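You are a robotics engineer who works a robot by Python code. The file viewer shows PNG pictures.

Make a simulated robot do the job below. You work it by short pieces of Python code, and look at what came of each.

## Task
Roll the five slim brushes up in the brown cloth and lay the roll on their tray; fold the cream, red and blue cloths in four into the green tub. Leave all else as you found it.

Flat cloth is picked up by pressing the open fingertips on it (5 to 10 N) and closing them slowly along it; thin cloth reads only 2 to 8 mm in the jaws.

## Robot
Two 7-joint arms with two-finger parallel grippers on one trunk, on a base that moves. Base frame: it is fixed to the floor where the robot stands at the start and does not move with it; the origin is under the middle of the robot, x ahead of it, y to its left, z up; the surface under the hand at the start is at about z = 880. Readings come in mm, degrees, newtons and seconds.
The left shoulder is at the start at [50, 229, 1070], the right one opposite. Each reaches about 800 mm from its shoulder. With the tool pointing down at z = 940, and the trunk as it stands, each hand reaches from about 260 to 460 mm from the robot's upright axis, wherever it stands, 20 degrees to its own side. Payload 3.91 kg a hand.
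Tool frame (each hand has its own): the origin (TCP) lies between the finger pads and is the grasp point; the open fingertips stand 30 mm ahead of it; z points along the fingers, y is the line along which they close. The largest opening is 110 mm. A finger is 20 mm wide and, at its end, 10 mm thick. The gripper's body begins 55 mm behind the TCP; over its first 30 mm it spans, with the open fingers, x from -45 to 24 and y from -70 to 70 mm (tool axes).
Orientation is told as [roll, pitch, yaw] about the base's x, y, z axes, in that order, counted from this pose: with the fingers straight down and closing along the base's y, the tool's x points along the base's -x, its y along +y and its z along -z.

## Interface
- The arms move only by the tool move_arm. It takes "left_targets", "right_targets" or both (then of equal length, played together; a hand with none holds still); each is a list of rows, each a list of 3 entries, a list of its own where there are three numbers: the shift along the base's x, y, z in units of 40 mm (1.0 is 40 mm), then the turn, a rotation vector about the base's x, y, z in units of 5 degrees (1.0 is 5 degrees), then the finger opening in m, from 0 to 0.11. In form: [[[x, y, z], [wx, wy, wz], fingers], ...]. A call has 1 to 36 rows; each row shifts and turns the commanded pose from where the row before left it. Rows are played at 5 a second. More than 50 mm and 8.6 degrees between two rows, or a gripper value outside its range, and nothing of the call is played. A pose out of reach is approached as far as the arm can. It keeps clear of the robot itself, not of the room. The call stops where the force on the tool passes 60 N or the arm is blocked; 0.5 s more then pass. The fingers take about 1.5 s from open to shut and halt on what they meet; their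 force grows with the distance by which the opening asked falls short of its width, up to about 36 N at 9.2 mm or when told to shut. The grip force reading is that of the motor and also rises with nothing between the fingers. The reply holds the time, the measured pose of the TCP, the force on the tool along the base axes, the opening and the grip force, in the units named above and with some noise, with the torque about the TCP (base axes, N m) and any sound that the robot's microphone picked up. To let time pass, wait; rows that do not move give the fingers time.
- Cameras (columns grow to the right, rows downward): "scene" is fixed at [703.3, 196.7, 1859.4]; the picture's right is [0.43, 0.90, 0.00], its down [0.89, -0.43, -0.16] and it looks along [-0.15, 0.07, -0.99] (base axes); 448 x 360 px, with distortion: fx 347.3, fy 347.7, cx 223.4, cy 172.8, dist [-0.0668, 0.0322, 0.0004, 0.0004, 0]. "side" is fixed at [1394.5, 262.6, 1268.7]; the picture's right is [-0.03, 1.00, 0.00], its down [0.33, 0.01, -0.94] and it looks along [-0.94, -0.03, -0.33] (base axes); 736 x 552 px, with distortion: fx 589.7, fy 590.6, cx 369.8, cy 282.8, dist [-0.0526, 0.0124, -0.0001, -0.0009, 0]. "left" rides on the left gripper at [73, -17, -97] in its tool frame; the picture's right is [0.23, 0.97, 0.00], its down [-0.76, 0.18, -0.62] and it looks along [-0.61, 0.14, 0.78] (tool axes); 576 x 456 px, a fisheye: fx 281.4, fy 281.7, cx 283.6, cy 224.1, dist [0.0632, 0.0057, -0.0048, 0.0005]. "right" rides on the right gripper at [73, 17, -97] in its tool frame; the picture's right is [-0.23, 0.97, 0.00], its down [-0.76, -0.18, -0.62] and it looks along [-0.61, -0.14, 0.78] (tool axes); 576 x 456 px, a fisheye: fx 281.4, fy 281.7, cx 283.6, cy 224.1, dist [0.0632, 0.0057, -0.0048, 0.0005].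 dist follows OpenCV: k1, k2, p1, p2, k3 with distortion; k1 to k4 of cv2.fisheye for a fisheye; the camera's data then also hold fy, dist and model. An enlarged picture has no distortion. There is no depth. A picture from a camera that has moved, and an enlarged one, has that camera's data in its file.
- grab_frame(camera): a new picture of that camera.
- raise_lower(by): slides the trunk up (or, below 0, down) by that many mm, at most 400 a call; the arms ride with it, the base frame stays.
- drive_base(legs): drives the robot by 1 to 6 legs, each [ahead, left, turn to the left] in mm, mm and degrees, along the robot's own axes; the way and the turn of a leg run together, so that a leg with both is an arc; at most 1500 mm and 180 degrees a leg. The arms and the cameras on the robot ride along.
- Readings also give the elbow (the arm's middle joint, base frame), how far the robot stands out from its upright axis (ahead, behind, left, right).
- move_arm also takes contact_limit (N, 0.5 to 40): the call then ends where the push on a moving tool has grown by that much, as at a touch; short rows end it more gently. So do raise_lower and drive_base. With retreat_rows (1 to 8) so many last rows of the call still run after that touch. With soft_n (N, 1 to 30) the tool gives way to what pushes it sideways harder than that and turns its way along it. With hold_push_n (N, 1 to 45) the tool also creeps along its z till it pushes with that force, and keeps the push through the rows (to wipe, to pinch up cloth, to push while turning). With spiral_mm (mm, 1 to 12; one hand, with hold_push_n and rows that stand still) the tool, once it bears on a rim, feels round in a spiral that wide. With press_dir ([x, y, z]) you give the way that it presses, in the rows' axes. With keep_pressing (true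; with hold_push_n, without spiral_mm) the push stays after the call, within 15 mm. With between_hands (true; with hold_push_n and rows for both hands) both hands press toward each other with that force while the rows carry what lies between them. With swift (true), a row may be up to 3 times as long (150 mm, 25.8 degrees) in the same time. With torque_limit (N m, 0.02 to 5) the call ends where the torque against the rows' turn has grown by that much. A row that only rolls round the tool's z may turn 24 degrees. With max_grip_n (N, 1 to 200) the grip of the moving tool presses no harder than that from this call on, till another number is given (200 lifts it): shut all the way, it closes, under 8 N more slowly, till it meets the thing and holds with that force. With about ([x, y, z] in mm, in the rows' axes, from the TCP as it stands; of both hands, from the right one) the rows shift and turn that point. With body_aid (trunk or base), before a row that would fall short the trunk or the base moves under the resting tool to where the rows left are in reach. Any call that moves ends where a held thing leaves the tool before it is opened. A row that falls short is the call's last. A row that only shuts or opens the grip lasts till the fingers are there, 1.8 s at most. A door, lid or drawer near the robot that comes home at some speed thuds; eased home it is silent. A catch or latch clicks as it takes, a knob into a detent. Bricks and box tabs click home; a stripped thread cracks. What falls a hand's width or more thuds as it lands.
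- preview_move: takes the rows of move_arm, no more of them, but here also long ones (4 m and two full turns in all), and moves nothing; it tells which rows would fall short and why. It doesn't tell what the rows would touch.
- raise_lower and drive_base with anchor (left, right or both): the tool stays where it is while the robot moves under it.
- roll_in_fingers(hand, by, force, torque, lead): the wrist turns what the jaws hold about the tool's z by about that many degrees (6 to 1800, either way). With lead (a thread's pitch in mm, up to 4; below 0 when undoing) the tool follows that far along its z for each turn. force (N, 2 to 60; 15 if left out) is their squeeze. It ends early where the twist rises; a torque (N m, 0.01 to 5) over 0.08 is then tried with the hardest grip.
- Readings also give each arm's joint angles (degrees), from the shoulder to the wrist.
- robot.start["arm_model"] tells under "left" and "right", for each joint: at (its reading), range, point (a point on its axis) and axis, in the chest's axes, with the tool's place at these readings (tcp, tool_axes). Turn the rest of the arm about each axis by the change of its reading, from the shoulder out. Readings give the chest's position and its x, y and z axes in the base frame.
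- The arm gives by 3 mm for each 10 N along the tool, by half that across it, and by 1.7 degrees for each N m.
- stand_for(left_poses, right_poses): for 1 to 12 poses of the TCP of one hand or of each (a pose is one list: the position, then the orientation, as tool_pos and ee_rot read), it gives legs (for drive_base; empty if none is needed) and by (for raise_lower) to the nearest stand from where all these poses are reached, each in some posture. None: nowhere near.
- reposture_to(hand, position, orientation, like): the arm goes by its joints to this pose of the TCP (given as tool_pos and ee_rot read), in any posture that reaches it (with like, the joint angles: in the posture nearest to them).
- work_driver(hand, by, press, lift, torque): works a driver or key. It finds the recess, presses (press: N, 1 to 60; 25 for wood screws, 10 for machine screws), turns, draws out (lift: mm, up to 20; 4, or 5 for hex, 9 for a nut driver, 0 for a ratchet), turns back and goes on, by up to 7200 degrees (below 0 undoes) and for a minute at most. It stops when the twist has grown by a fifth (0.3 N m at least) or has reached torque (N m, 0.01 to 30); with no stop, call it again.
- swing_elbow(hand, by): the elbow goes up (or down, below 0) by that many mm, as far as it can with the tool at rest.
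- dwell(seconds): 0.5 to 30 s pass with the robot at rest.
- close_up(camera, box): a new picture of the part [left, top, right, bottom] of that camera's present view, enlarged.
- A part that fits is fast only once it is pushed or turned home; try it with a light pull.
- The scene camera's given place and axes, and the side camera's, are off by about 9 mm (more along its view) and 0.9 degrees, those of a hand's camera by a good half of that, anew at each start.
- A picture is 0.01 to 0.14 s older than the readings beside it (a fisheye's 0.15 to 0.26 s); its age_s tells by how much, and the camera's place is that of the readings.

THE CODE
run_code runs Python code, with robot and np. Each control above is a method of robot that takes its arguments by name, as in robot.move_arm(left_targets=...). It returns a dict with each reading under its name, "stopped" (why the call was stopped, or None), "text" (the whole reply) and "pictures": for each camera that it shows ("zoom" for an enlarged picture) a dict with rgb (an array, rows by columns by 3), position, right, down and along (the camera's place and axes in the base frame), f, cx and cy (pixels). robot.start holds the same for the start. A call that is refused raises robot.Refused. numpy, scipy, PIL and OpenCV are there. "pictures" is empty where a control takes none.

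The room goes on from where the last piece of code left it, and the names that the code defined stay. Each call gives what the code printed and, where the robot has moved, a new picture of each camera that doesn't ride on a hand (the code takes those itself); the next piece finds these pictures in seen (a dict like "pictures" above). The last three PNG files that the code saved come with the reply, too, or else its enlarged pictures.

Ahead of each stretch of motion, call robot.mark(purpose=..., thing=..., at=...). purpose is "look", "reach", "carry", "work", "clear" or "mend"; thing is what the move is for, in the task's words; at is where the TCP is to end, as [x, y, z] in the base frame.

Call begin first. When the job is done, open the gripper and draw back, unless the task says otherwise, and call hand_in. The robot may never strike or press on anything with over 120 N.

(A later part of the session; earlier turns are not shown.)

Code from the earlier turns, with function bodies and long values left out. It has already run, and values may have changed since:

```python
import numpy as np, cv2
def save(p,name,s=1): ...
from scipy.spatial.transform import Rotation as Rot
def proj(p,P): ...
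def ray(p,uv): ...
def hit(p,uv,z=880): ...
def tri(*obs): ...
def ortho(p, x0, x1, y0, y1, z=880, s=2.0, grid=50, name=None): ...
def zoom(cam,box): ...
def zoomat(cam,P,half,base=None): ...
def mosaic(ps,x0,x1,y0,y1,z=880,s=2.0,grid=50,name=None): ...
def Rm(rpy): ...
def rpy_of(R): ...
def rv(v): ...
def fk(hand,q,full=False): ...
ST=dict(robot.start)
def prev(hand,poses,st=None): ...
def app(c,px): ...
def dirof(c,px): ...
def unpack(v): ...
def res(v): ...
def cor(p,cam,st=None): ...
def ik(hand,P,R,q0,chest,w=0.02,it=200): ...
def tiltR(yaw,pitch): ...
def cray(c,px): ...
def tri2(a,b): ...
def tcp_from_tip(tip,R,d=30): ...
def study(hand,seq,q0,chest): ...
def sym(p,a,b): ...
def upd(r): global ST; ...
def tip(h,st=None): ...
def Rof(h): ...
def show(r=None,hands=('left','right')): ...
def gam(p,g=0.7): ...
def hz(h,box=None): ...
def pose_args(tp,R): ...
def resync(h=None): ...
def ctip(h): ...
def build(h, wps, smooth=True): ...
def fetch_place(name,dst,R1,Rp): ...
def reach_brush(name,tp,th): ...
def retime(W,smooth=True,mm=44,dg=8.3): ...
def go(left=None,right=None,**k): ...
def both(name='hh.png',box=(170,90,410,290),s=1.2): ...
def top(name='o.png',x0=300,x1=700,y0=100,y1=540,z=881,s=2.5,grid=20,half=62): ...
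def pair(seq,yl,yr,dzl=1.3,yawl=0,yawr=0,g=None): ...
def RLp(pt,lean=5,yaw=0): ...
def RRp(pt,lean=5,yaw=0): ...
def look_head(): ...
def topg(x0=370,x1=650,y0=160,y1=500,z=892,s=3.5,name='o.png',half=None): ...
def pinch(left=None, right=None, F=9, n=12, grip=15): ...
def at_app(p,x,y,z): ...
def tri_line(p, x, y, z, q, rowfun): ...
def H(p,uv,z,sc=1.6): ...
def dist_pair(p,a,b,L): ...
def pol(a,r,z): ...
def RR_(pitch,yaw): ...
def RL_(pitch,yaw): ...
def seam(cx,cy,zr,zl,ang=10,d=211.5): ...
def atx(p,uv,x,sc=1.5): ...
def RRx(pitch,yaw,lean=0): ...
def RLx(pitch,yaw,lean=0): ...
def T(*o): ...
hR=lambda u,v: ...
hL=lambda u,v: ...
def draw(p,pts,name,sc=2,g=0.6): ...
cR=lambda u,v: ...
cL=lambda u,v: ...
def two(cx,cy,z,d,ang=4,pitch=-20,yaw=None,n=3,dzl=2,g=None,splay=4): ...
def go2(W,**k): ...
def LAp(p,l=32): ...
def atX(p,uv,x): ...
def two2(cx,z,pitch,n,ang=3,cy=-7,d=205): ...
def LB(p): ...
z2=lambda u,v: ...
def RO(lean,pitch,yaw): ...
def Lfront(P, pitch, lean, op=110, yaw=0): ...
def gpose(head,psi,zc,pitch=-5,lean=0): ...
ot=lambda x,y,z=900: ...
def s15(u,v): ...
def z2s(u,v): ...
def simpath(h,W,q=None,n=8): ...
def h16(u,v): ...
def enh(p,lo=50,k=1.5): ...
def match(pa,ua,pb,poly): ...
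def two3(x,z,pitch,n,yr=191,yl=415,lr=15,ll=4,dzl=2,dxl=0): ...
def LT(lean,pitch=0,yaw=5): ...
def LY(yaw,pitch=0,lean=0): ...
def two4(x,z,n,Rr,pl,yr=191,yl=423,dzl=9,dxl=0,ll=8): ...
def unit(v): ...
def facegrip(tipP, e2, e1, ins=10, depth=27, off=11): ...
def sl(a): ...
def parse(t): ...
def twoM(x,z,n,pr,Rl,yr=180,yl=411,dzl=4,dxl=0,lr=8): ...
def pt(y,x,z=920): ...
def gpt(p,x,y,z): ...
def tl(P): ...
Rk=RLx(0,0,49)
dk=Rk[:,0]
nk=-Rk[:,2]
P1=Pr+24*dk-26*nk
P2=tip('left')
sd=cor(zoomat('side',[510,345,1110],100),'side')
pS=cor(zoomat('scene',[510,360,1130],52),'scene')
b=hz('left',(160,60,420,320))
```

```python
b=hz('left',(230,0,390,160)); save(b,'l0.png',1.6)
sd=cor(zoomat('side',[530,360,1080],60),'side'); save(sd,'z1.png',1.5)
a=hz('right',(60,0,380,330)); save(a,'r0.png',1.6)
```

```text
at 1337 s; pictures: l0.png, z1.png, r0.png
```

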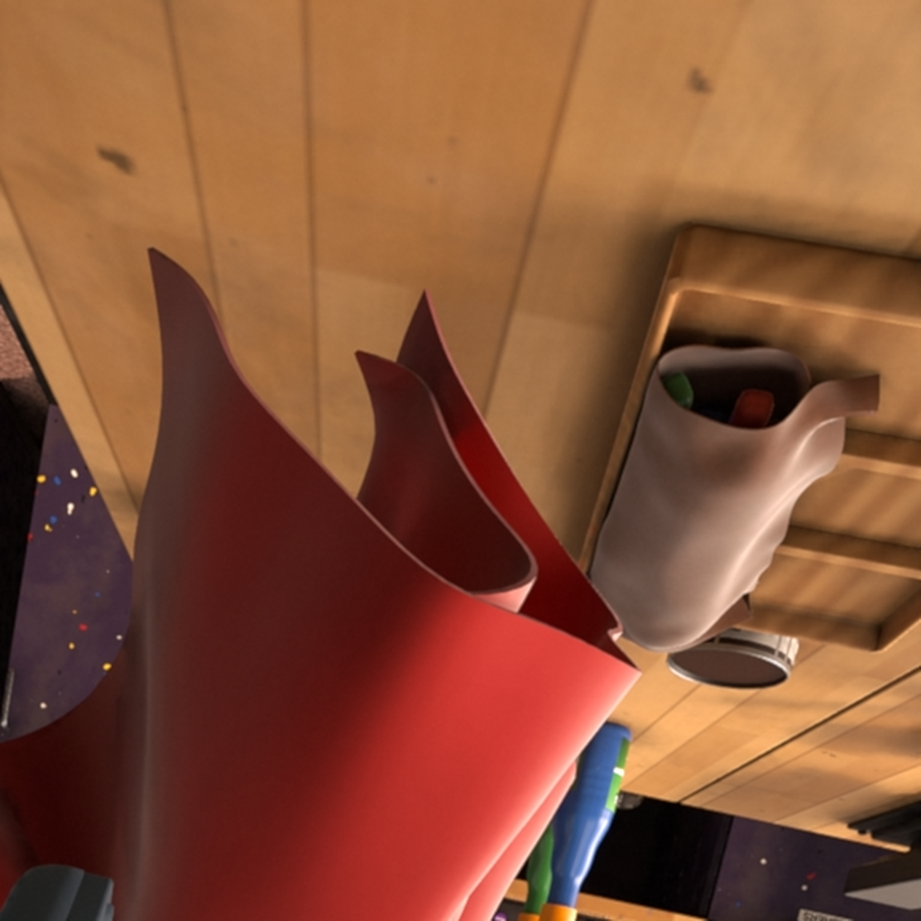

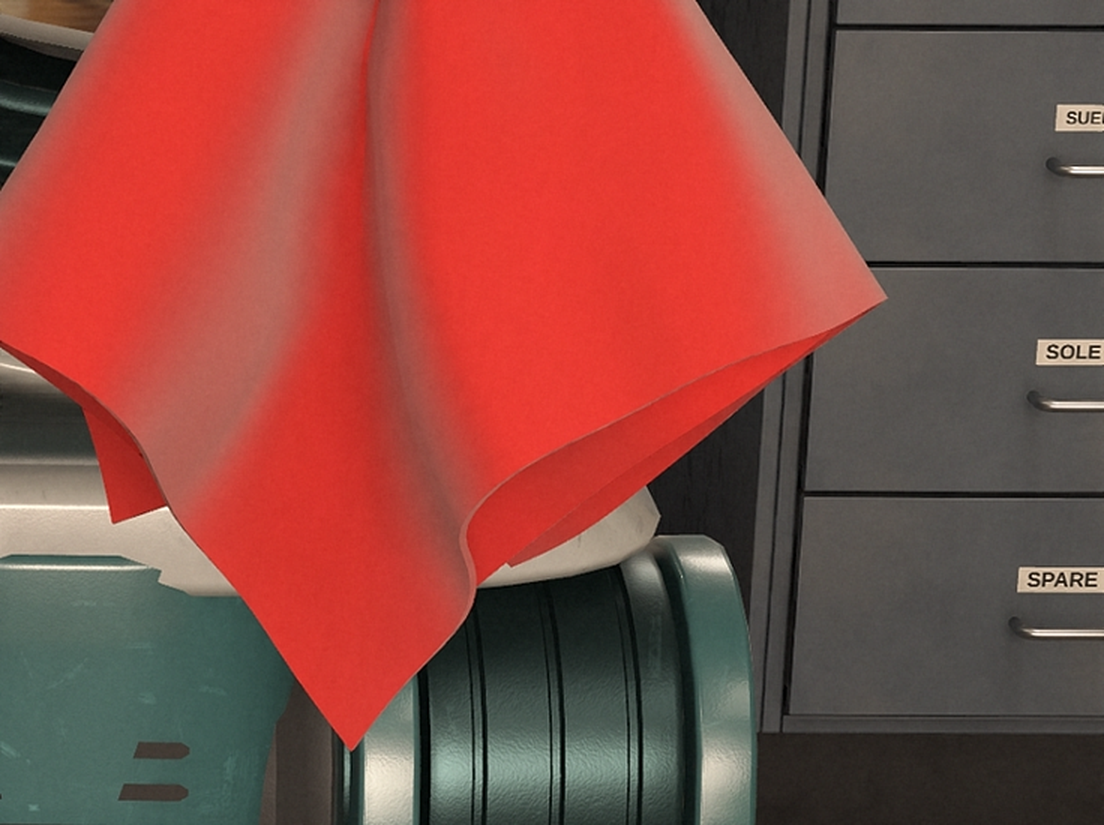

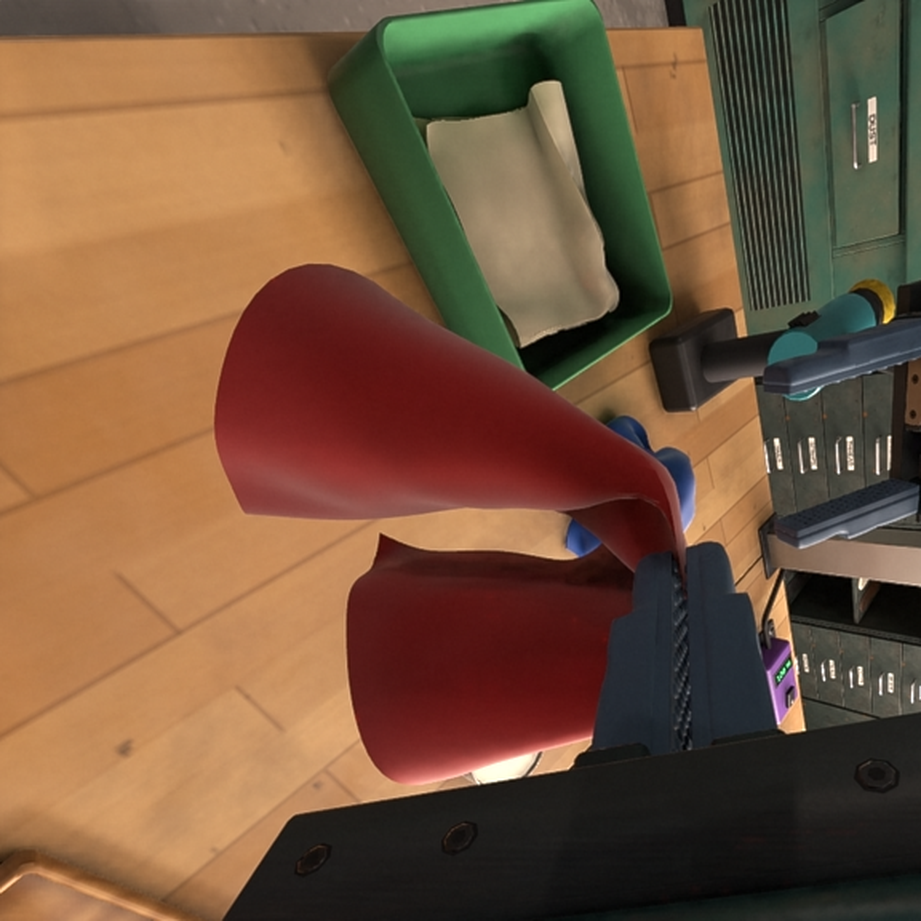

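```python
polyF=[h16(*p) for p in [(426,290),(470,400),(530,500),(590,582),(620,630),(610,635),(640,673),(580,640),(520,613),(470,595),(420,565)]]
pts=[]
for uv in [(352,750),(410,680),(460,625),(473,590),(466,530),(490,492),(560,450),(630,410),(700,375),(800,340),(850,317),(887,297)]:
    m=match(sd,s15(*uv),b,polyF); print(uv,m); pts.append(m[0])
polyB=[h16(*p) for p in [(152,248),(200,290),(240,375),(300,445),(358,502),(420,565),(470,595)]]
for uv in [(850,325),(800,360),(750,400),(700,445),(650,487),(600,525),(550,555),(510,567)]:
    m=match(sd,s15(*uv),b,polyB); print('B',uv,m); pts.append(m[0])
pts=np.array(pts); print(np.round(np.cumsum(np.r_[0,np.linalg.norm(np.diff(pts,axis=0),axis=1)])))
```

```text
(352, 750) (array([ 513.2,  328.6, 1021.5]), 0.8, array([426., 290.]))
(410, 680) (array([ 518.5,  337.8, 1034.6]), 0.0, array([445., 337.]))
(460, 625) (array([ 523.7,  345.2, 1045.6]), 0.0, array([464., 384.]))
(473, 590) (array([ 529.8,  346.6, 1053. ]), 0.1, array([487., 429.]))
(466, 530) (array([ 547.7,  343.3, 1067.5]), 0.0, array([556., 535.]))
(490, 492) (array([ 556. ,  346.1, 1075.7]), 0.1, array([590., 582.]))
(560, 450) (array([ 558.7,  356.4, 1083.3]), 0.0, array([607., 609.]))
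(630, 410) (array([ 559.7,  366.9, 1090. ]), 0.0, array([619., 631.]))
(700, 375) (array([ 557.2,  377.8, 1095.2]), 0.0, array([614., 640.]))
(800, 340) (array([ 554.1,  393.6, 1100.3]), 0.0, array([614., 640.]))
(850, 317) (array([ 554.8,  401. , 1104.2]), 0.0, array([625., 654.]))
(887, 297) (array([ 555.7,  406.4, 1107.5]), 0.0, array([636., 668.]))
B (850, 325) (array([ 508.1,  408.6, 1093.4]), 0.0, array([350., 494.]))
B (800, 360) (array([ 498.4,  402.3, 1085.4]), 0.1, array([296., 440.]))
B (750, 400) (array([ 489.3,  395.7, 1076.5]), 0.0, array([249., 385.]))
B (700, 445) (array([ 482.5,  388.7, 1067. ]), 0.1, array([220., 332.]))
B (650, 487) (array([ 477.7,  381.1, 1058.6]), 0.1, array([203., 296.]))
B (600, 525) (array([ 466.9,  374. , 1049.4]), 0.4, array([152., 248.]))
B (550, 555) (array([ 465.2,  365.4, 1044.1]), 1.1, array([152., 248.]))
B (510, 567) (array([ 463.7,  358.8, 1041.2]), 0.7, array([152., 248.]))
[  0.  17.  31.  41.  64.  76.  89. 102. 114. 131. 139. 146. 195. 209. 224. 237. 250. 266. 276. 283.]
at 1337 s; pictures: none, as the robot has not moved
```

```python
polyS=[z2s(*p) for p in [(440,530),(470,563),(500,579),(525,570),(565,530),(620,515),(650,480),(665,430),(672,370),(672,335),(660,315)]]
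pts=[np.array([513.2,328.6,1021.5]),np.array([523.7,345.2,1045.6]),np.array([529.8,346.6,1053.]),np.array([547.7,343.3,1067.5])]
for uv in [(490,492),(560,450),(630,410),(700,375),(800,340),(850,317),(887,297)]:
    m=match(sd,s15(*uv),pS,polyS); print(uv,m)
for uv in [(640,673),(580,640),(520,613),(470,595),(420,565),(358,502)]:
    m=match(b,h16(*uv),pS,polyS); print('L',uv,m)
for uv in [(152,248),(240,375),(358,502),(470,595),(537,570),(357,352),(470,475)]:
    d_=ray(b,h16(*uv)); o_=b['position']; Pa=np.array([500,328,1199.])
    print(uv,[ (np.round(o_+t*d_).tolist(),round(float(np.linalg.norm(o_+t*d_-Pa)))) for t in (150,170,190,210,230,250,270)])
```

```text
(490, 492) (array([ 557. ,  345.9, 1076. ]), 0.0, array([395., 460.]))
(560, 450) (array([ 559.1,  356.6, 1083.4]), 0.2, array([429., 447.]))
(630, 410) (array([ 556.7,  367. , 1089.3]), 0.3, array([455., 423.]))
(700, 375) (array([ 559.9,  377.2, 1095.7]), 0.3, array([490., 414.]))
(800, 340) (array([ 550.7,  394.1, 1099.6]), 0.1, array([526., 364.]))
(850, 317) (array([ 538. ,  403.8, 1100.8]), 0.1, array([535., 317.]))
(887, 297) (array([ 523.2,  411.9, 1101.1]), 0.0, array([537., 267.]))
L (640, 673) (array([ 561.9,  378.3, 1099.9]), 0.9, array([496., 412.]))
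L (580, 640) (array([ 557.1,  342.9, 1085.5]), 0.0, array([390., 458.]))
L (520, 613) (array([ 544.7,  338.5, 1081.5]), 0.1, array([361., 433.]))
L (470, 595) (array([ 528.4,  409.1, 1103.4]), 0.0, array([538., 282.]))
L (420, 565) (array([ 520.2,  411.5, 1101.7]), 0.0, array([532., 259.]))
L (358, 502) (array([ 512.7,  413.3, 1095.2]), 3.2, array([528., 252.]))
(152, 248) [([486.0, 466.0, 1097.0], 172), ([483.0, 449.0, 1088.0], 165), ([479.0, 431.0, 1079.0], 159), ([475.0, 414.0, 1070.0], 157), ([472.0, 396.0, 1061.0], 156), ([468.0, 379.0, 1052.0], 159), ([464.0, 361.0, 1043.0], 163)]
(240, 375) [([496.0, 461.0, 1104.0], 163), ([494.0, 443.0, 1096.0], 154), ([492.0, 425.0, 1088.0], 147), ([489.0, 406.0, 1080.0], 143), ([487.0, 388.0, 1072.0], 141), ([484.0, 370.0, 1064.0], 142), ([482.0, 352.0, 1056.0], 146)]
(358, 502) [([511.0, 457.0, 1112.0], 156), ([510.0, 438.0, 1105.0], 145), ([510.0, 419.0, 1098.0], 136), ([509.0, 400.0, 1091.0], 130), ([509.0, 382.0, 1084.0], 127), ([508.0, 363.0, 1077.0], 127), ([508.0, 344.0, 1070.0], 130)]
(470, 595) [([525.0, 455.0, 1118.0], 152), ([526.0, 436.0, 1112.0], 141), ([528.0, 417.0, 1106.0], 132), ([529.0, 398.0, 1100.0], 125), ([531.0, 379.0, 1094.0], 121), ([532.0, 360.0, 1087.0], 121), ([534.0, 341.0, 1081.0], 123)]
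(537, 570) [([532.0, 457.0, 1115.0], 157), ([534.0, 438.0, 1108.0], 146), ([536.0, 419.0, 1102.0], 138), ([538.0, 400.0, 1095.0], 133), ([541.0, 382.0, 1088.0], 130), ([543.0, 363.0, 1082.0], 130), ([545.0, 344.0, 1075.0], 133)]
(357, 352) [([508.0, 462.0, 1100.0], 167), ([507.0, 444.0, 1092.0], 158), ([506.0, 426.0, 1083.0], 152), ([505.0, 408.0, 1074.0], 148), ([504.0, 390.0, 1066.0], 147), ([504.0, 372.0, 1057.0], 149), ([503.0, 354.0, 1048.0], 153)]
(470, 475) [([522.0, 458.0, 1108.0], 161), ([523.0, 440.0, 1100.0], 151), ([524.0, 422.0, 1093.0], 144), ([525.0, 403.0, 1085.0], 139), ([526.0, 385.0, 1077.0], 137), ([527.0, 366.0, 1070.0], 138), ([528.0, 348.0, 1062.0], 141)]
at 1337 s; pictures: none, as the robot has not moved
```

```python
Rr=Rof('right')
WR=[([502,315,1260],Rr),([505,290,1335],Rr)]
WL=[([515,440,1150],RLx(0,0,82)),([512,375,1135],RLx(0,0,112))]
simpath('right',WR); simpath('left',WL+[([515,270,1180],RLx(0,0,118))])
print(robot.preview_move(right_targets=build('right',[(P,R,0,5) for P,R in WR])[0],left_targets=build('left',[(P,R,30,5) for P,R in WL])[0])['text'])
```

```text
[ 502  315 1260] [ 79.  29. -52.  96. 106. -73.  65.] 0.0 0.0 elbow [ 362.  -77. 1228.]
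[ 505  290 1335] [ 88.  29. -49.  89. 112. -81.  66.] 0.0 0.0 elbow [ 366.  -76. 1272.]
[ 515  440 1150] [ 33.  36. -11.  90. 119. -84. -63.] 0.0 0.0 elbow [ 240.  695. 1066.]
[ 512  375 1135] [ 22.  11.  -1.  84. 122. -85. -76.] 0.0 0.0 elbow [217. 574. 993.]
[ 515  270 1180] [ 24.   1. -11.  86. 119. -71. -77.] 0.0 0.0 elbow [231. 519. 994.]
every row is in reach
at 1337 s; pictures: scene, side
```

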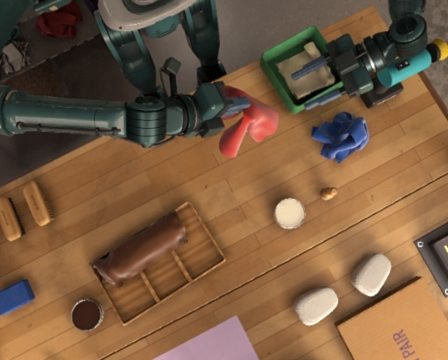

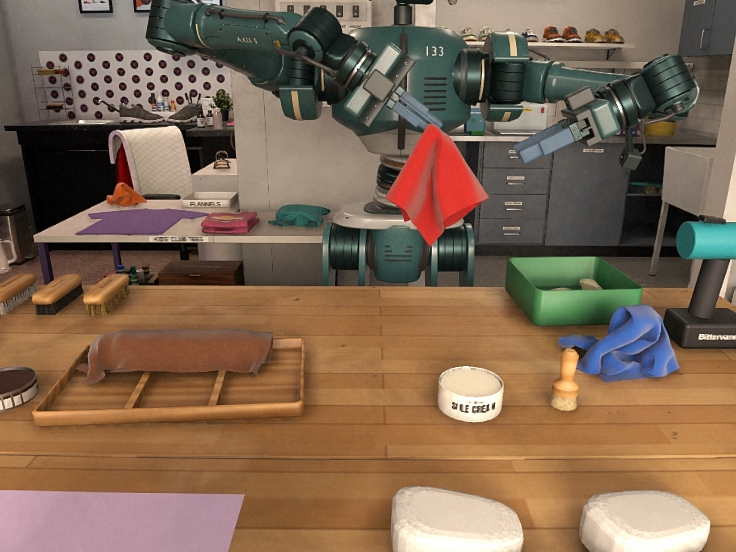

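```python
WR=[([502,315,1280],Rr),([505,290,1380],Rr)]
WL=[([517,440,1180],RLx(0,0,82)),([513,385,1182],RLx(0,0,108))]
robot.mark(purpose='mend',thing='red cloth',at=[513,413,1173])
r=go(right=[(P,R,0,5) for P,R in WR],left=[(P,R,g,5) for (P,R),g in zip(WL,(40,24))])
robot.dwell(seconds=1.5)
print(ST['left_elbow'])
sd=cor(zoomat('side',[510,310,1250],75),'side'); save(sd,'z1.png',1.5)
b=hz('left',(190,80,410,300)); save(b,'l0.png',1.6)
a=hz('right',(60,0,380,330)); save(a,'r0.png',1.6)
```

```text
t 1339.6 stopped: None {}
  left tip [ 513.2  386.3 1182. ] rot [-179.0, -72.3, 88.9] F [-2.1, 2.1, 0.1] gap 23.8 grip 0.1 q [ 35  41 -35  90 157 -63 -89]
  right tip [ 504.8  289.9 1379.6] rot [54.3, -0.2, -0.2] F [0.2, -0.2, -0.2] gap 2.4 grip 36.1 q [117  34 -87  83 143 -66  52]
[238.1, 712.0, 1082.9]
at 1341 s; pictures: scene, side, z1.png, l0.png, r0.png
```

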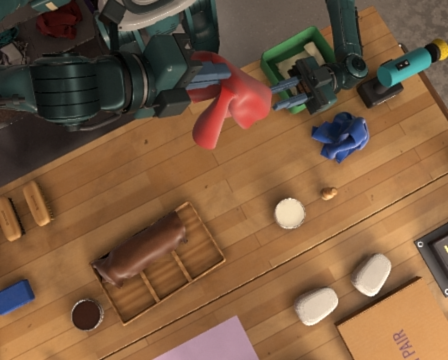

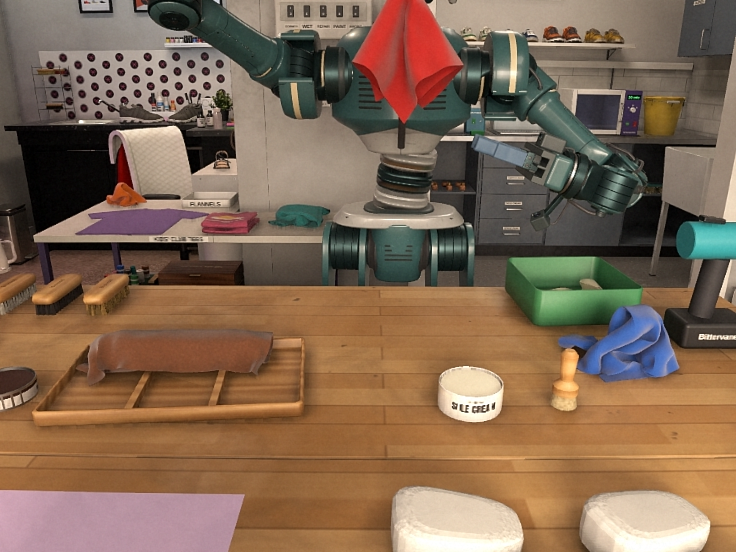

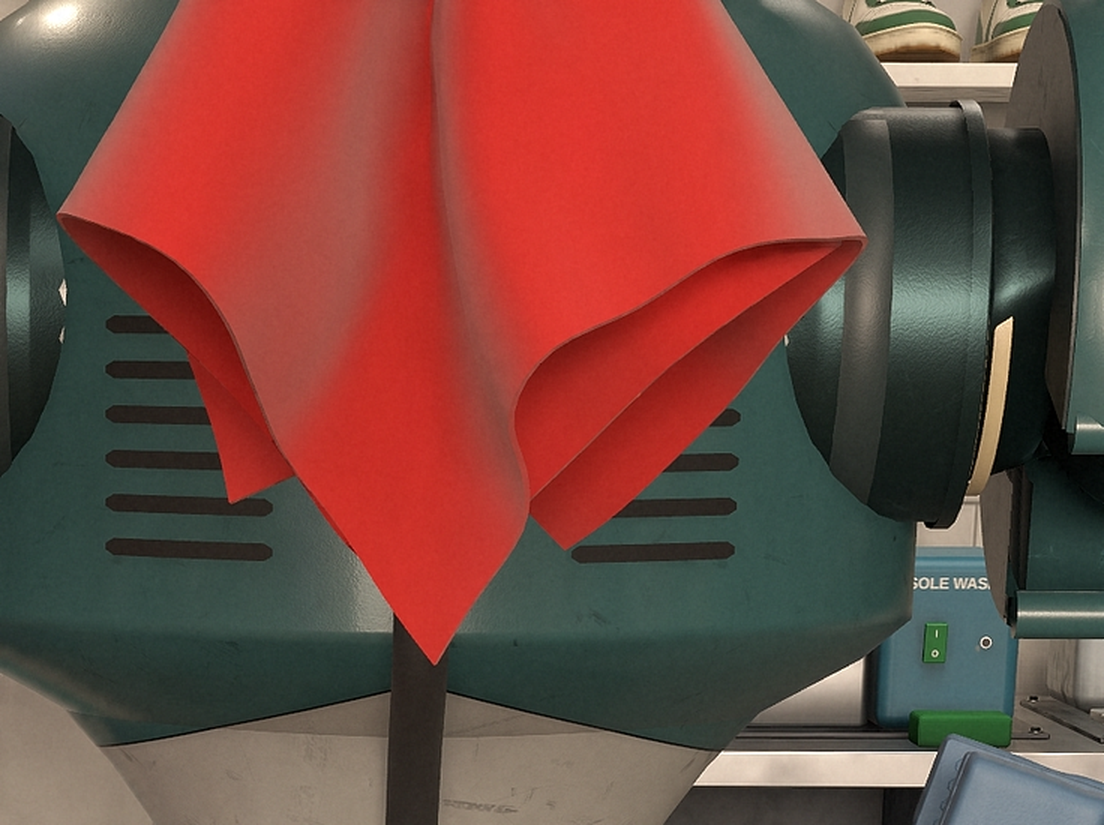

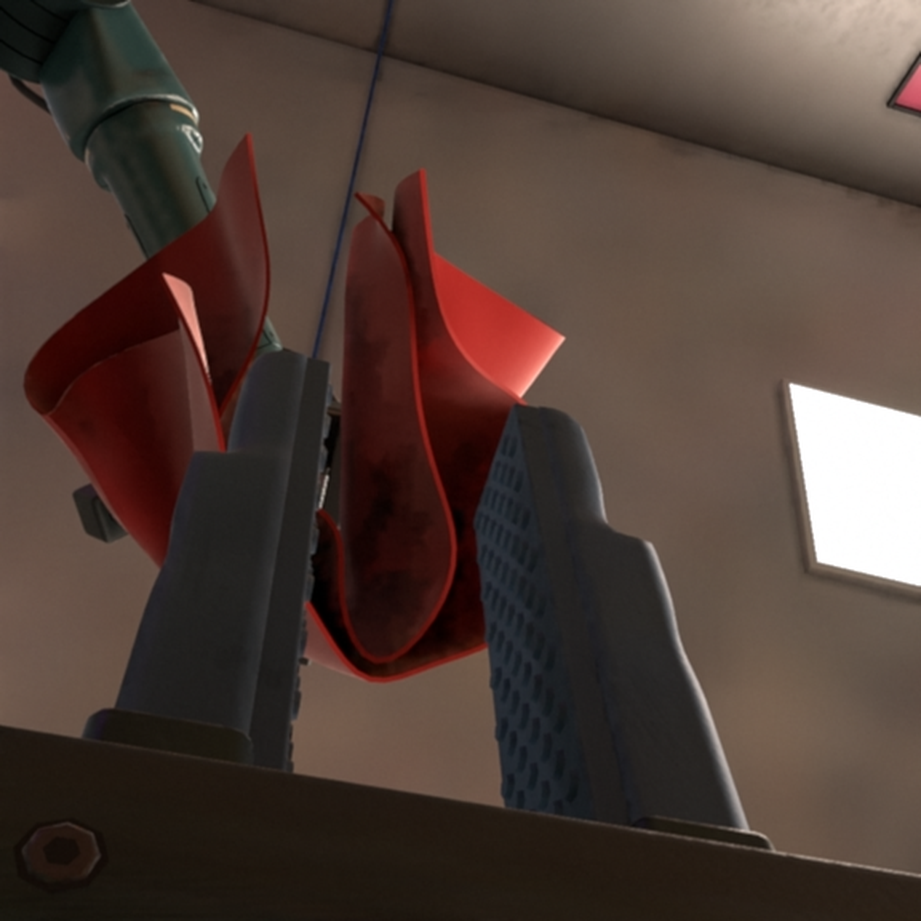

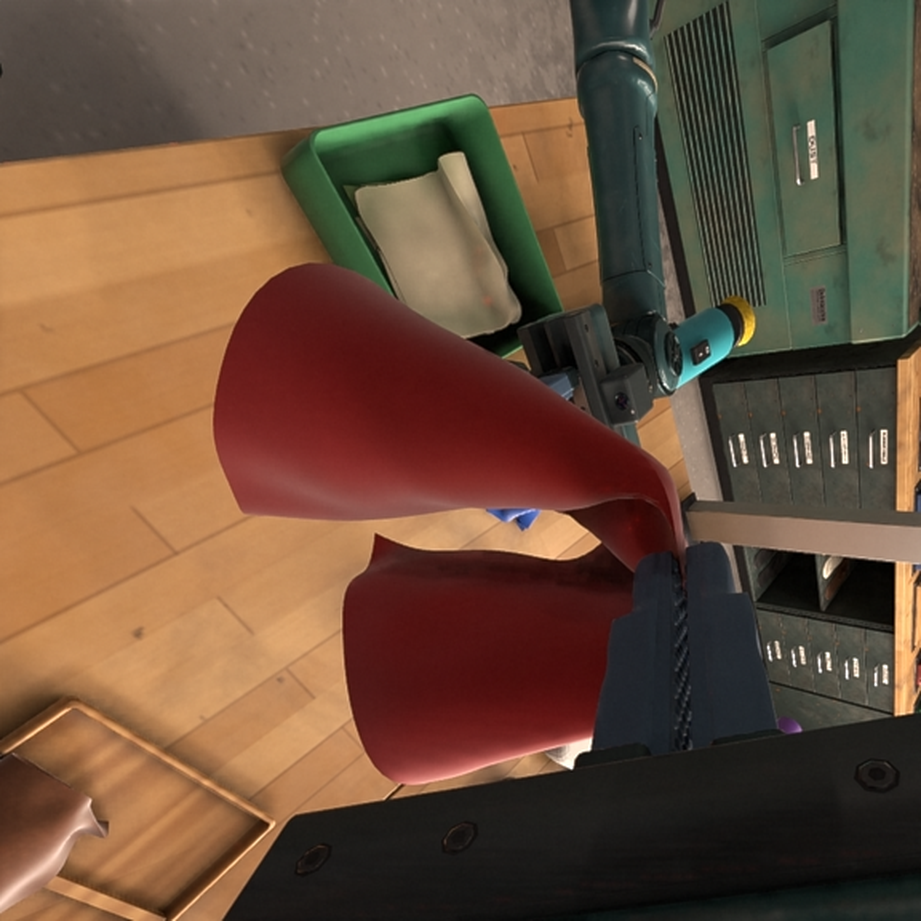

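```python
C=T((sd,s15(566,549)),(b,h16(248,135))); print(C)
polyLong=[h16(*p) for p in [(248,135),(258,200),(268,260),(262,320),(245,365)]]
polyShort=[h16(*p) for p in [(248,135),(228,165),(215,208),(180,236),(140,268),(80,312),(30,360)]]
for uv in [(600,524),(650,485),(700,440)]: print('long',match(sd,s15(*uv),b,polyLong))
for uv in [(548,532),(532,515)]: print('short',match(sd,s15(*uv),b,polyShort))
for uv in [(228,165),(215,208),(180,236),(140,268)]:
    d_=ray(b,h16(*uv)); o_=b['position']
    print(uv,[ (np.round(o_+t*d_).tolist(),round(float(np.linalg.norm(o_+t*d_-C[0])))) for t in (230,245,260,275)])
print('inner back',T((sd,s15(230,502)),(b,h16(165,275))),'front',T((sd,s15(436,664)),(b,h16(423,170))), np.linalg.norm(C[0]-b['position']))
```

```text
(array([ 479.1,  303.5, 1213.3]), [15.1, 15.1])
long (array([ 487.5,  318.1, 1231.5]), 0.1, array([255., 339.]))
long (array([ 486.6,  325.7, 1236.7]), 3.3, array([245., 365.]))
long (array([ 486.9,  331. , 1240.8]), 9.9, array([245., 365.]))
short (array([ 460.6,  308.8, 1228.6]), 0.1, array([136., 271.]))
short (array([ 459.9,  305.2, 1231.8]), 0.1, array([136., 271.]))
(228, 165) [([476.0, 298.0, 1207.0], 9), ([475.0, 285.0, 1215.0], 19), ([474.0, 273.0, 1223.0], 32), ([473.0, 261.0, 1232.0], 47)]
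(215, 208) [([475.0, 303.0, 1213.0], 4), ([474.0, 291.0, 1222.0], 16), ([473.0, 279.0, 1231.0], 31), ([471.0, 267.0, 1240.0], 46)]
(180, 236) [([469.0, 307.0, 1219.0], 12), ([467.0, 296.0, 1228.0], 20), ([466.0, 284.0, 1237.0], 33), ([464.0, 272.0, 1246.0], 48)]
(140, 268) [([462.0, 313.0, 1224.0], 22), ([460.0, 302.0, 1234.0], 28), ([458.0, 290.0, 1243.0], 39), ([456.0, 279.0, 1253.0], 52)]
inner back (array([ 461.,  254., 1249.]), [19.4, 19.4]) front (array([ 515.8,  284.5, 1205.7]), [0.2, 0.2]) 229.0217205528194
at 1341 s; pictures: none, as the robot has not moved
```

```python
C=T((sd,s15(566,549)),(b,h16(165,275))); print(C, T((sd,s15(230,502)),(b,h16(248,135))))
b2=hz('left',(205,120,275,200)); save(b2,'l0.png',1.6)
polyLong=[h16(*p) for p in [(165,275),(188,285),(197,320),(205,360),(215,410),(225,450)]]
polyShort=[h16(*p) for p in [(165,275),(182,310),(178,330),(130,345),(80,372),(50,412),(30,390)]]
for uv in [(585,535),(600,524),(650,485),(700,440)]: print('long',match(sd,s15(*uv),b,polyLong))
for uv in [(548,532),(532,515)]: print('short',match(sd,s15(*uv),b,polyShort))
```

```text
(array([ 467.2,  312.2, 1225.3]), [0.1, 0.1]) (array([ 475.1,  241.8, 1234.9]), [0.1, 0.1])
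long (array([ 473.9,  315.7, 1228.4]), 0.1, array([193., 305.]))
long (array([ 475.6,  318.7, 1230.8]), 0.0, array([198., 326.]))
long (array([ 480.7,  328.5, 1238.9]), 0.1, array([211., 392.]))
long (array([ 485.6,  337.3, 1247.3]), 0.8, array([225., 450.]))
short (array([ 466.9,  308.4, 1228.8]), 0.1, array([166., 278.]))
short (array([ 466.4,  304.9, 1232.1]), 0.1, array([166., 278.]))
at 1341 s; pictures: l0.png
```

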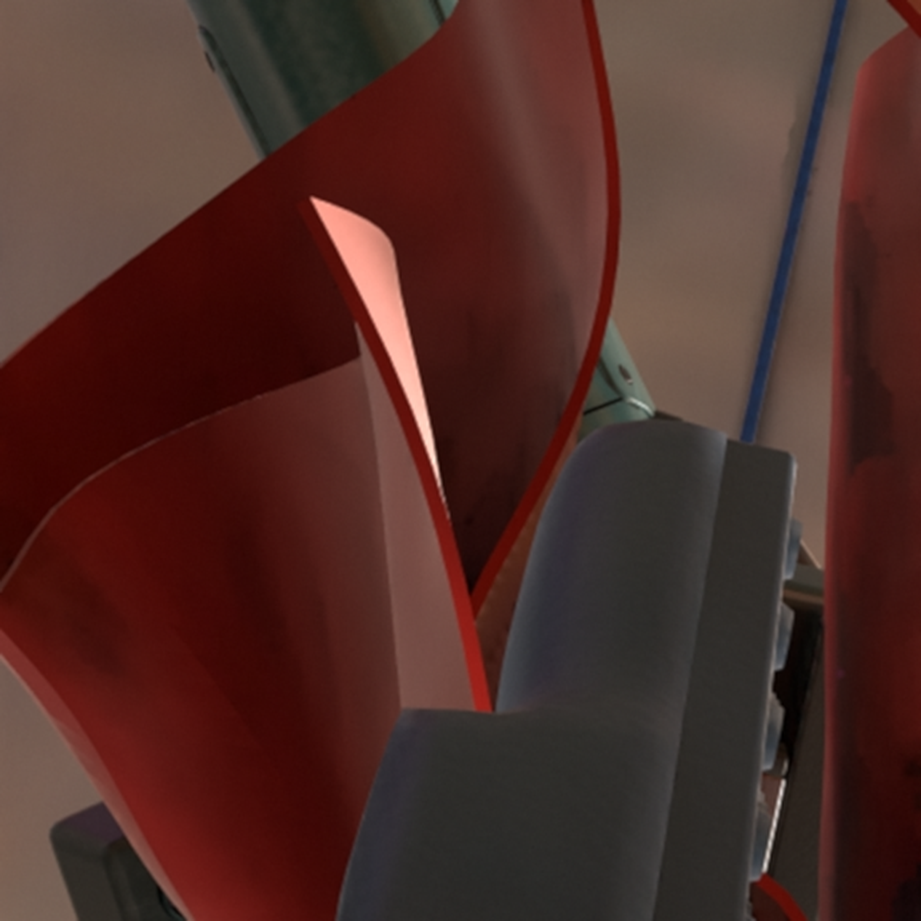

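```python
zt=unit(np.array([0.10,-0.85,0.52])); dg=unit(np.array([0.30,0,0.95])); xt=-unit(dg-zt*(dg@zt)); Rg=np.stack([xt,np.cross(zt,xt),zt],1); print(np.round(Rg,2))
Pg=np.array([474,302,1247.]); Ppre=Pg-34*dg+[1,0,0]
simpath('left',[([480,345,1190],Rg),(Ppre,Rg),(Pg,Rg)])
robot.mark(purpose='mend',thing='red cloth',at=list(Pg-30*zt))
dv=Rot.from_matrix(Rg@Rof('left').T).as_rotvec(); Rmid=Rot.from_rotvec(dv*0.6).as_matrix()@Rof('left')
r=go(left=[([478,345,1190],Rmid,20,4),(Ppre,Rg,18,4)])
print(ST['left_elbow'])
sd=cor(zoomat('side',[480,310,1230],45),'side'); save(sd,'z1.png',1.5)
b=hz('left',(200,100,400,300)); save(b,'l0.png',1.6)
```

```text
[[-0.3  0.9  0.1]
 [-0.5 -0.1 -0.8]
 [-0.8 -0.3  0.5]]
[ 480  345 1190] [ 13.   4.  -1. 101. 121. -71. -53.] 0.0 0.0 elbow [175. 539. 974.]
[ 465.  302. 1215.] [ 13.   3.  -8. 107. 118. -62. -51.] 0.0 0.0 elbow [174. 533. 974.]
[ 474.  302. 1247.] [ 17.   4.  -8. 108. 117. -60. -46.] 0.0 0.0 elbow [196. 536. 981.]
t 1343.1 stopped: None {}
  left tip [ 464.7  302.8 1214.8] rot [-149.6, -53.1, 60.3] F [-2.2, 1.5, 0.0] gap 17.3 grip 0.0 q [ 18  22 -24 107 142 -47 -66]
[195.2, 627.0, 1001.2]
at 1343 s; pictures: scene, side, z1.png, l0.png
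```

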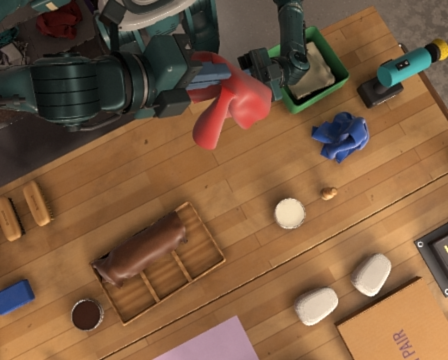

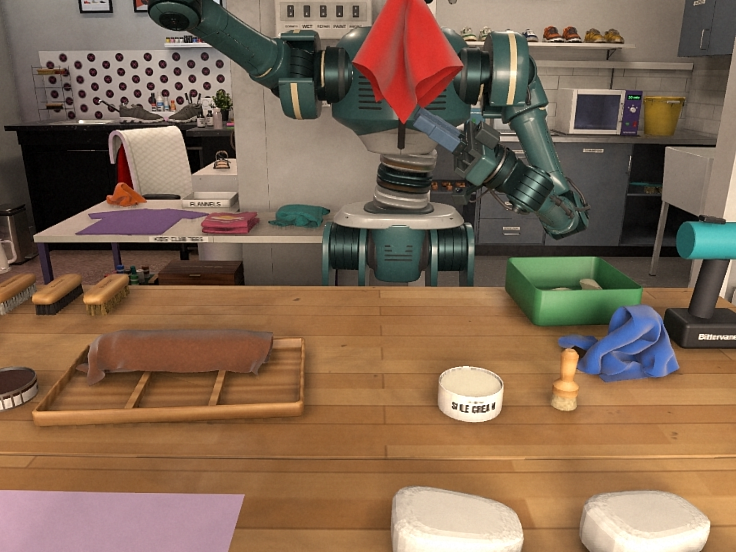

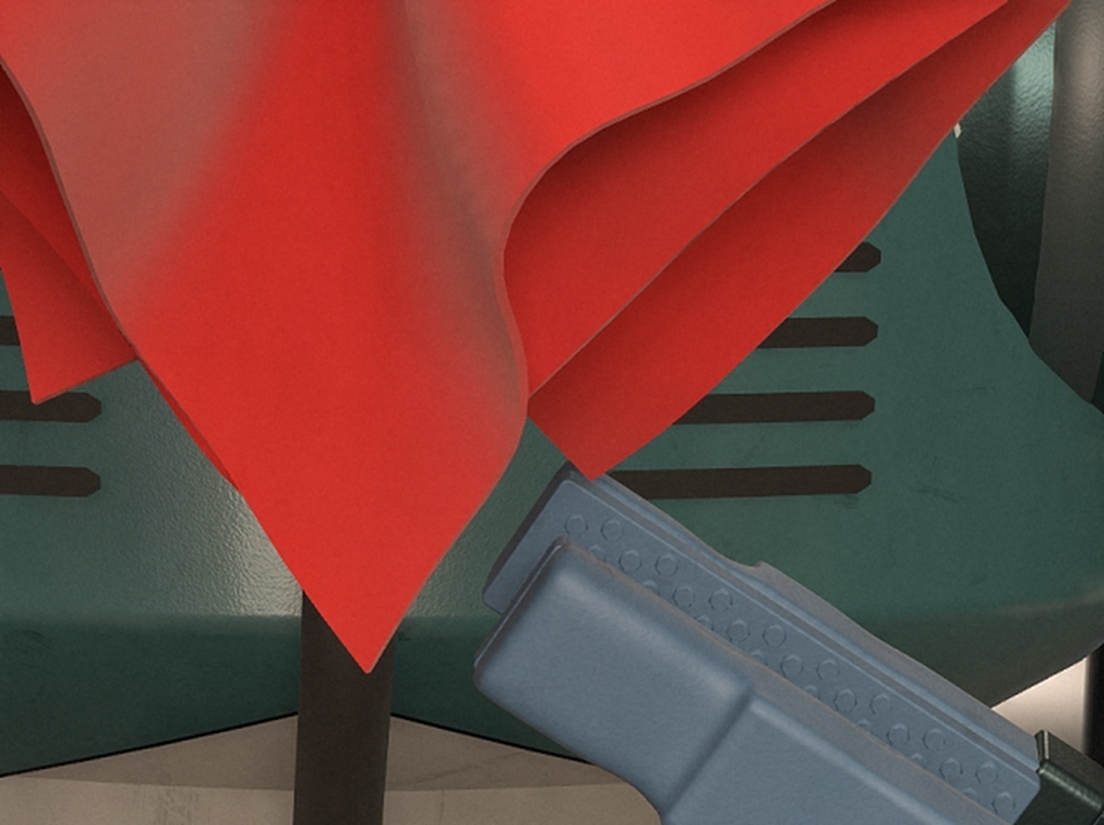

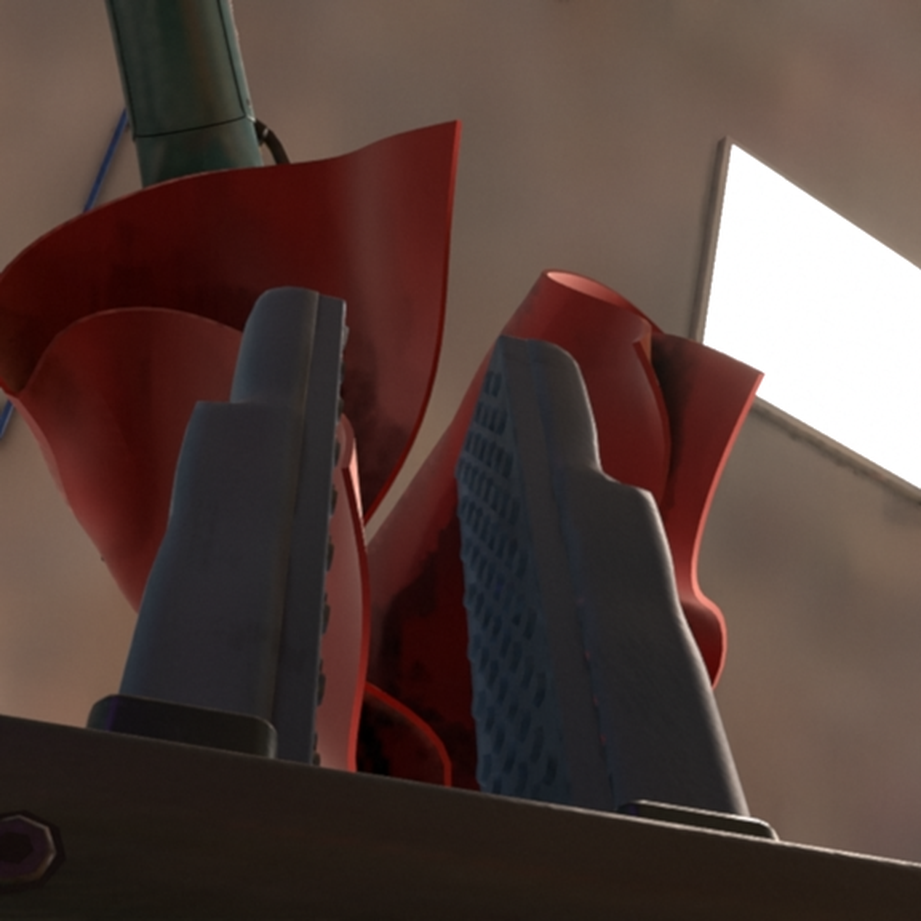

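```python
yt=Rg[:,1]
r=go(left=[(Ppre-4*yt+6*dg,Rg,17,2),(Pg-2.5*yt-2*dg,Rg,17,4)])
sd=cor(zoomat('side',[480,310,1240],45),'side'); save(sd,'z1.png',1.5)
b=hz('left',(200,100,400,300)); save(b,'l0.png',1.6)
```

```text
t 1344.6 stopped: None {}
  left tip [ 470.9  302.8 1245.7] rot [-149.6, -53.2, 60.4] F [-2.2, 1.9, 0.0] gap 17.3 grip 0.1 q [ 22  23 -24 108 141 -44 -61]
at 1345 s; pictures: scene, side, z1.png, l0.png
```

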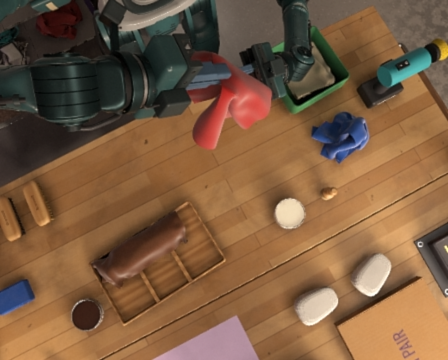

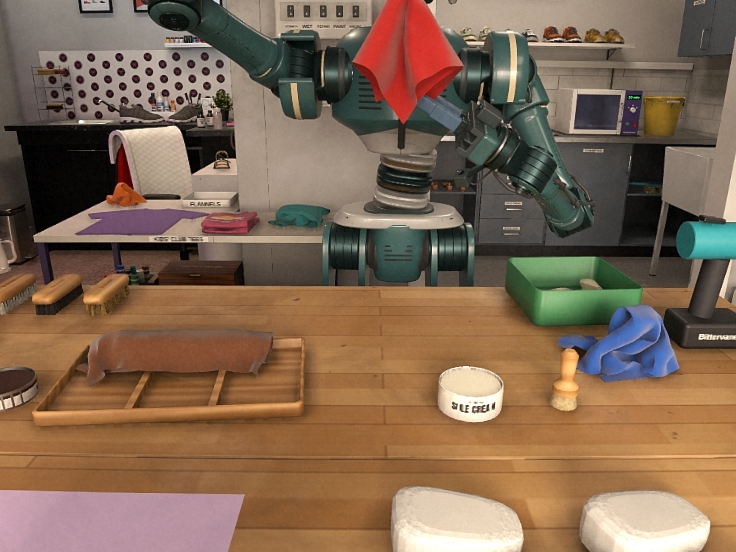

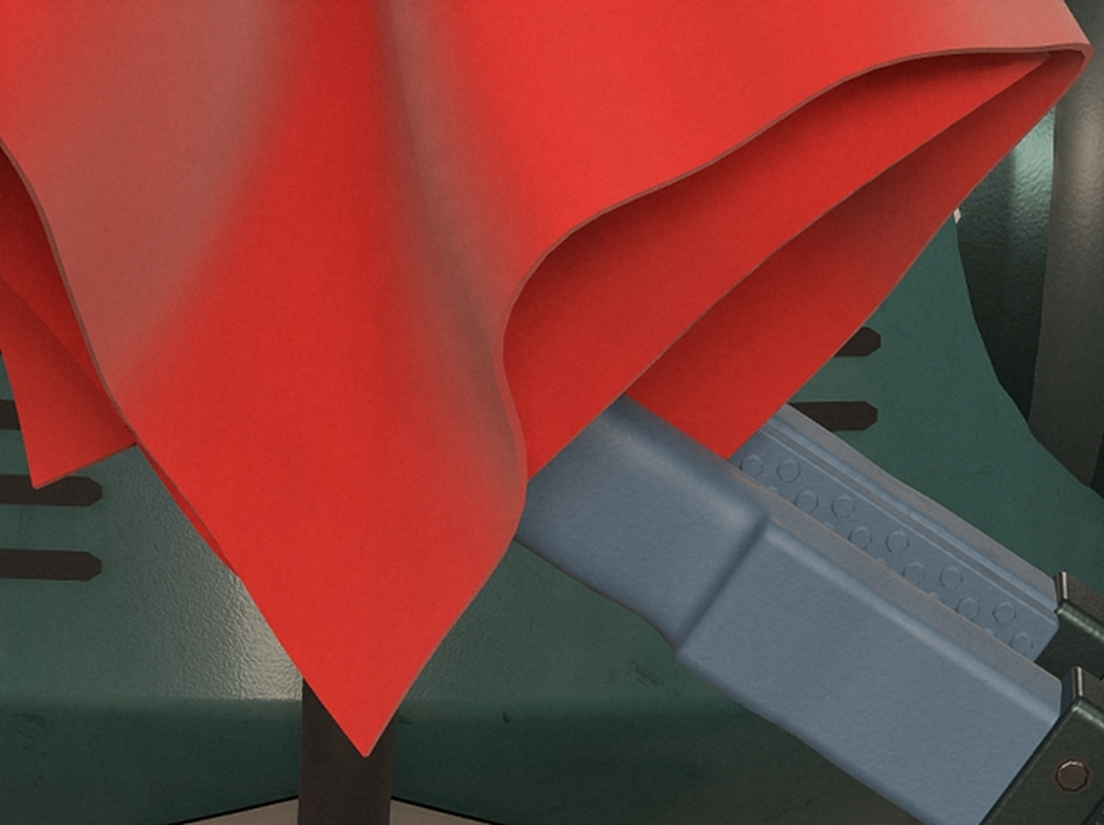

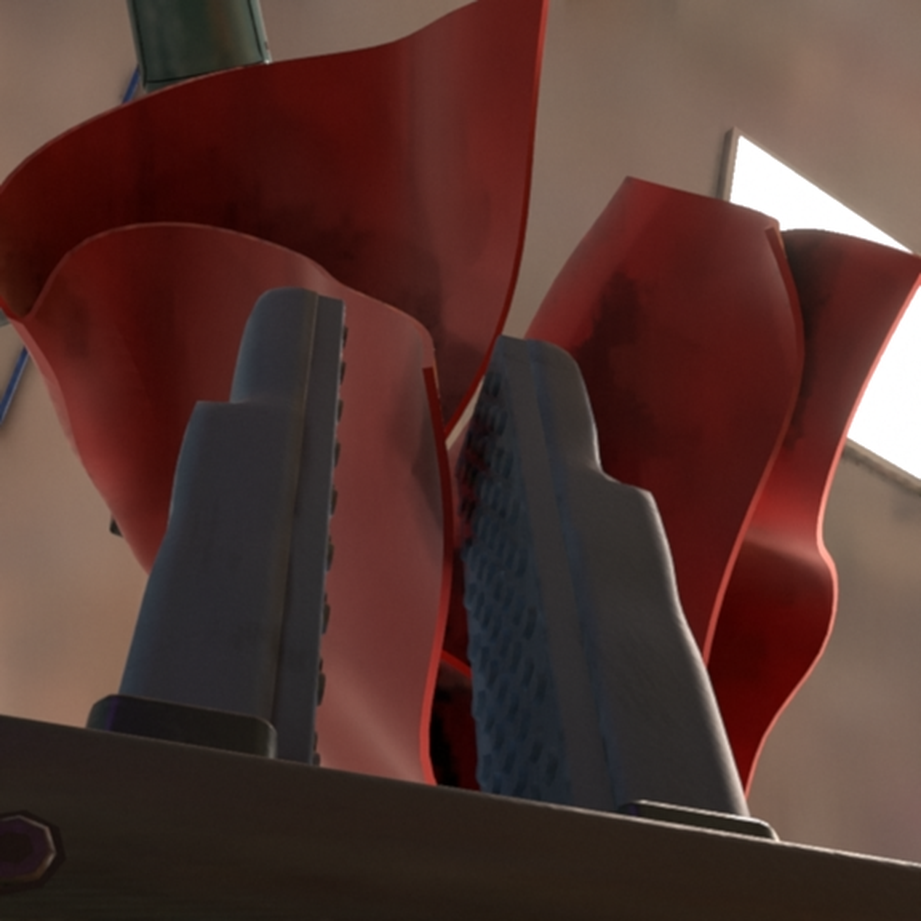

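```python
Pq=tip('left')+5.5*zt-1.0*Rg[:,0]
r=go(left=[(Pq,Rg,12,2),(None,None,0,3),(None,None,0,1)])
b=hz('left',(200,100,400,300)); save(b,'l0.png',1.6)
```

```text
t 1346.8 stopped: None {}
  left tip [ 471.3  298.9 1249.5] rot [-149.6, -53.2, 60.3] F [-1.9, 1.7, 0.0] gap 1.9 grip 36.5 q [ 23  23 -25 108 140 -43 -61]
at 1347 s; pictures: scene, side, l0.png
```

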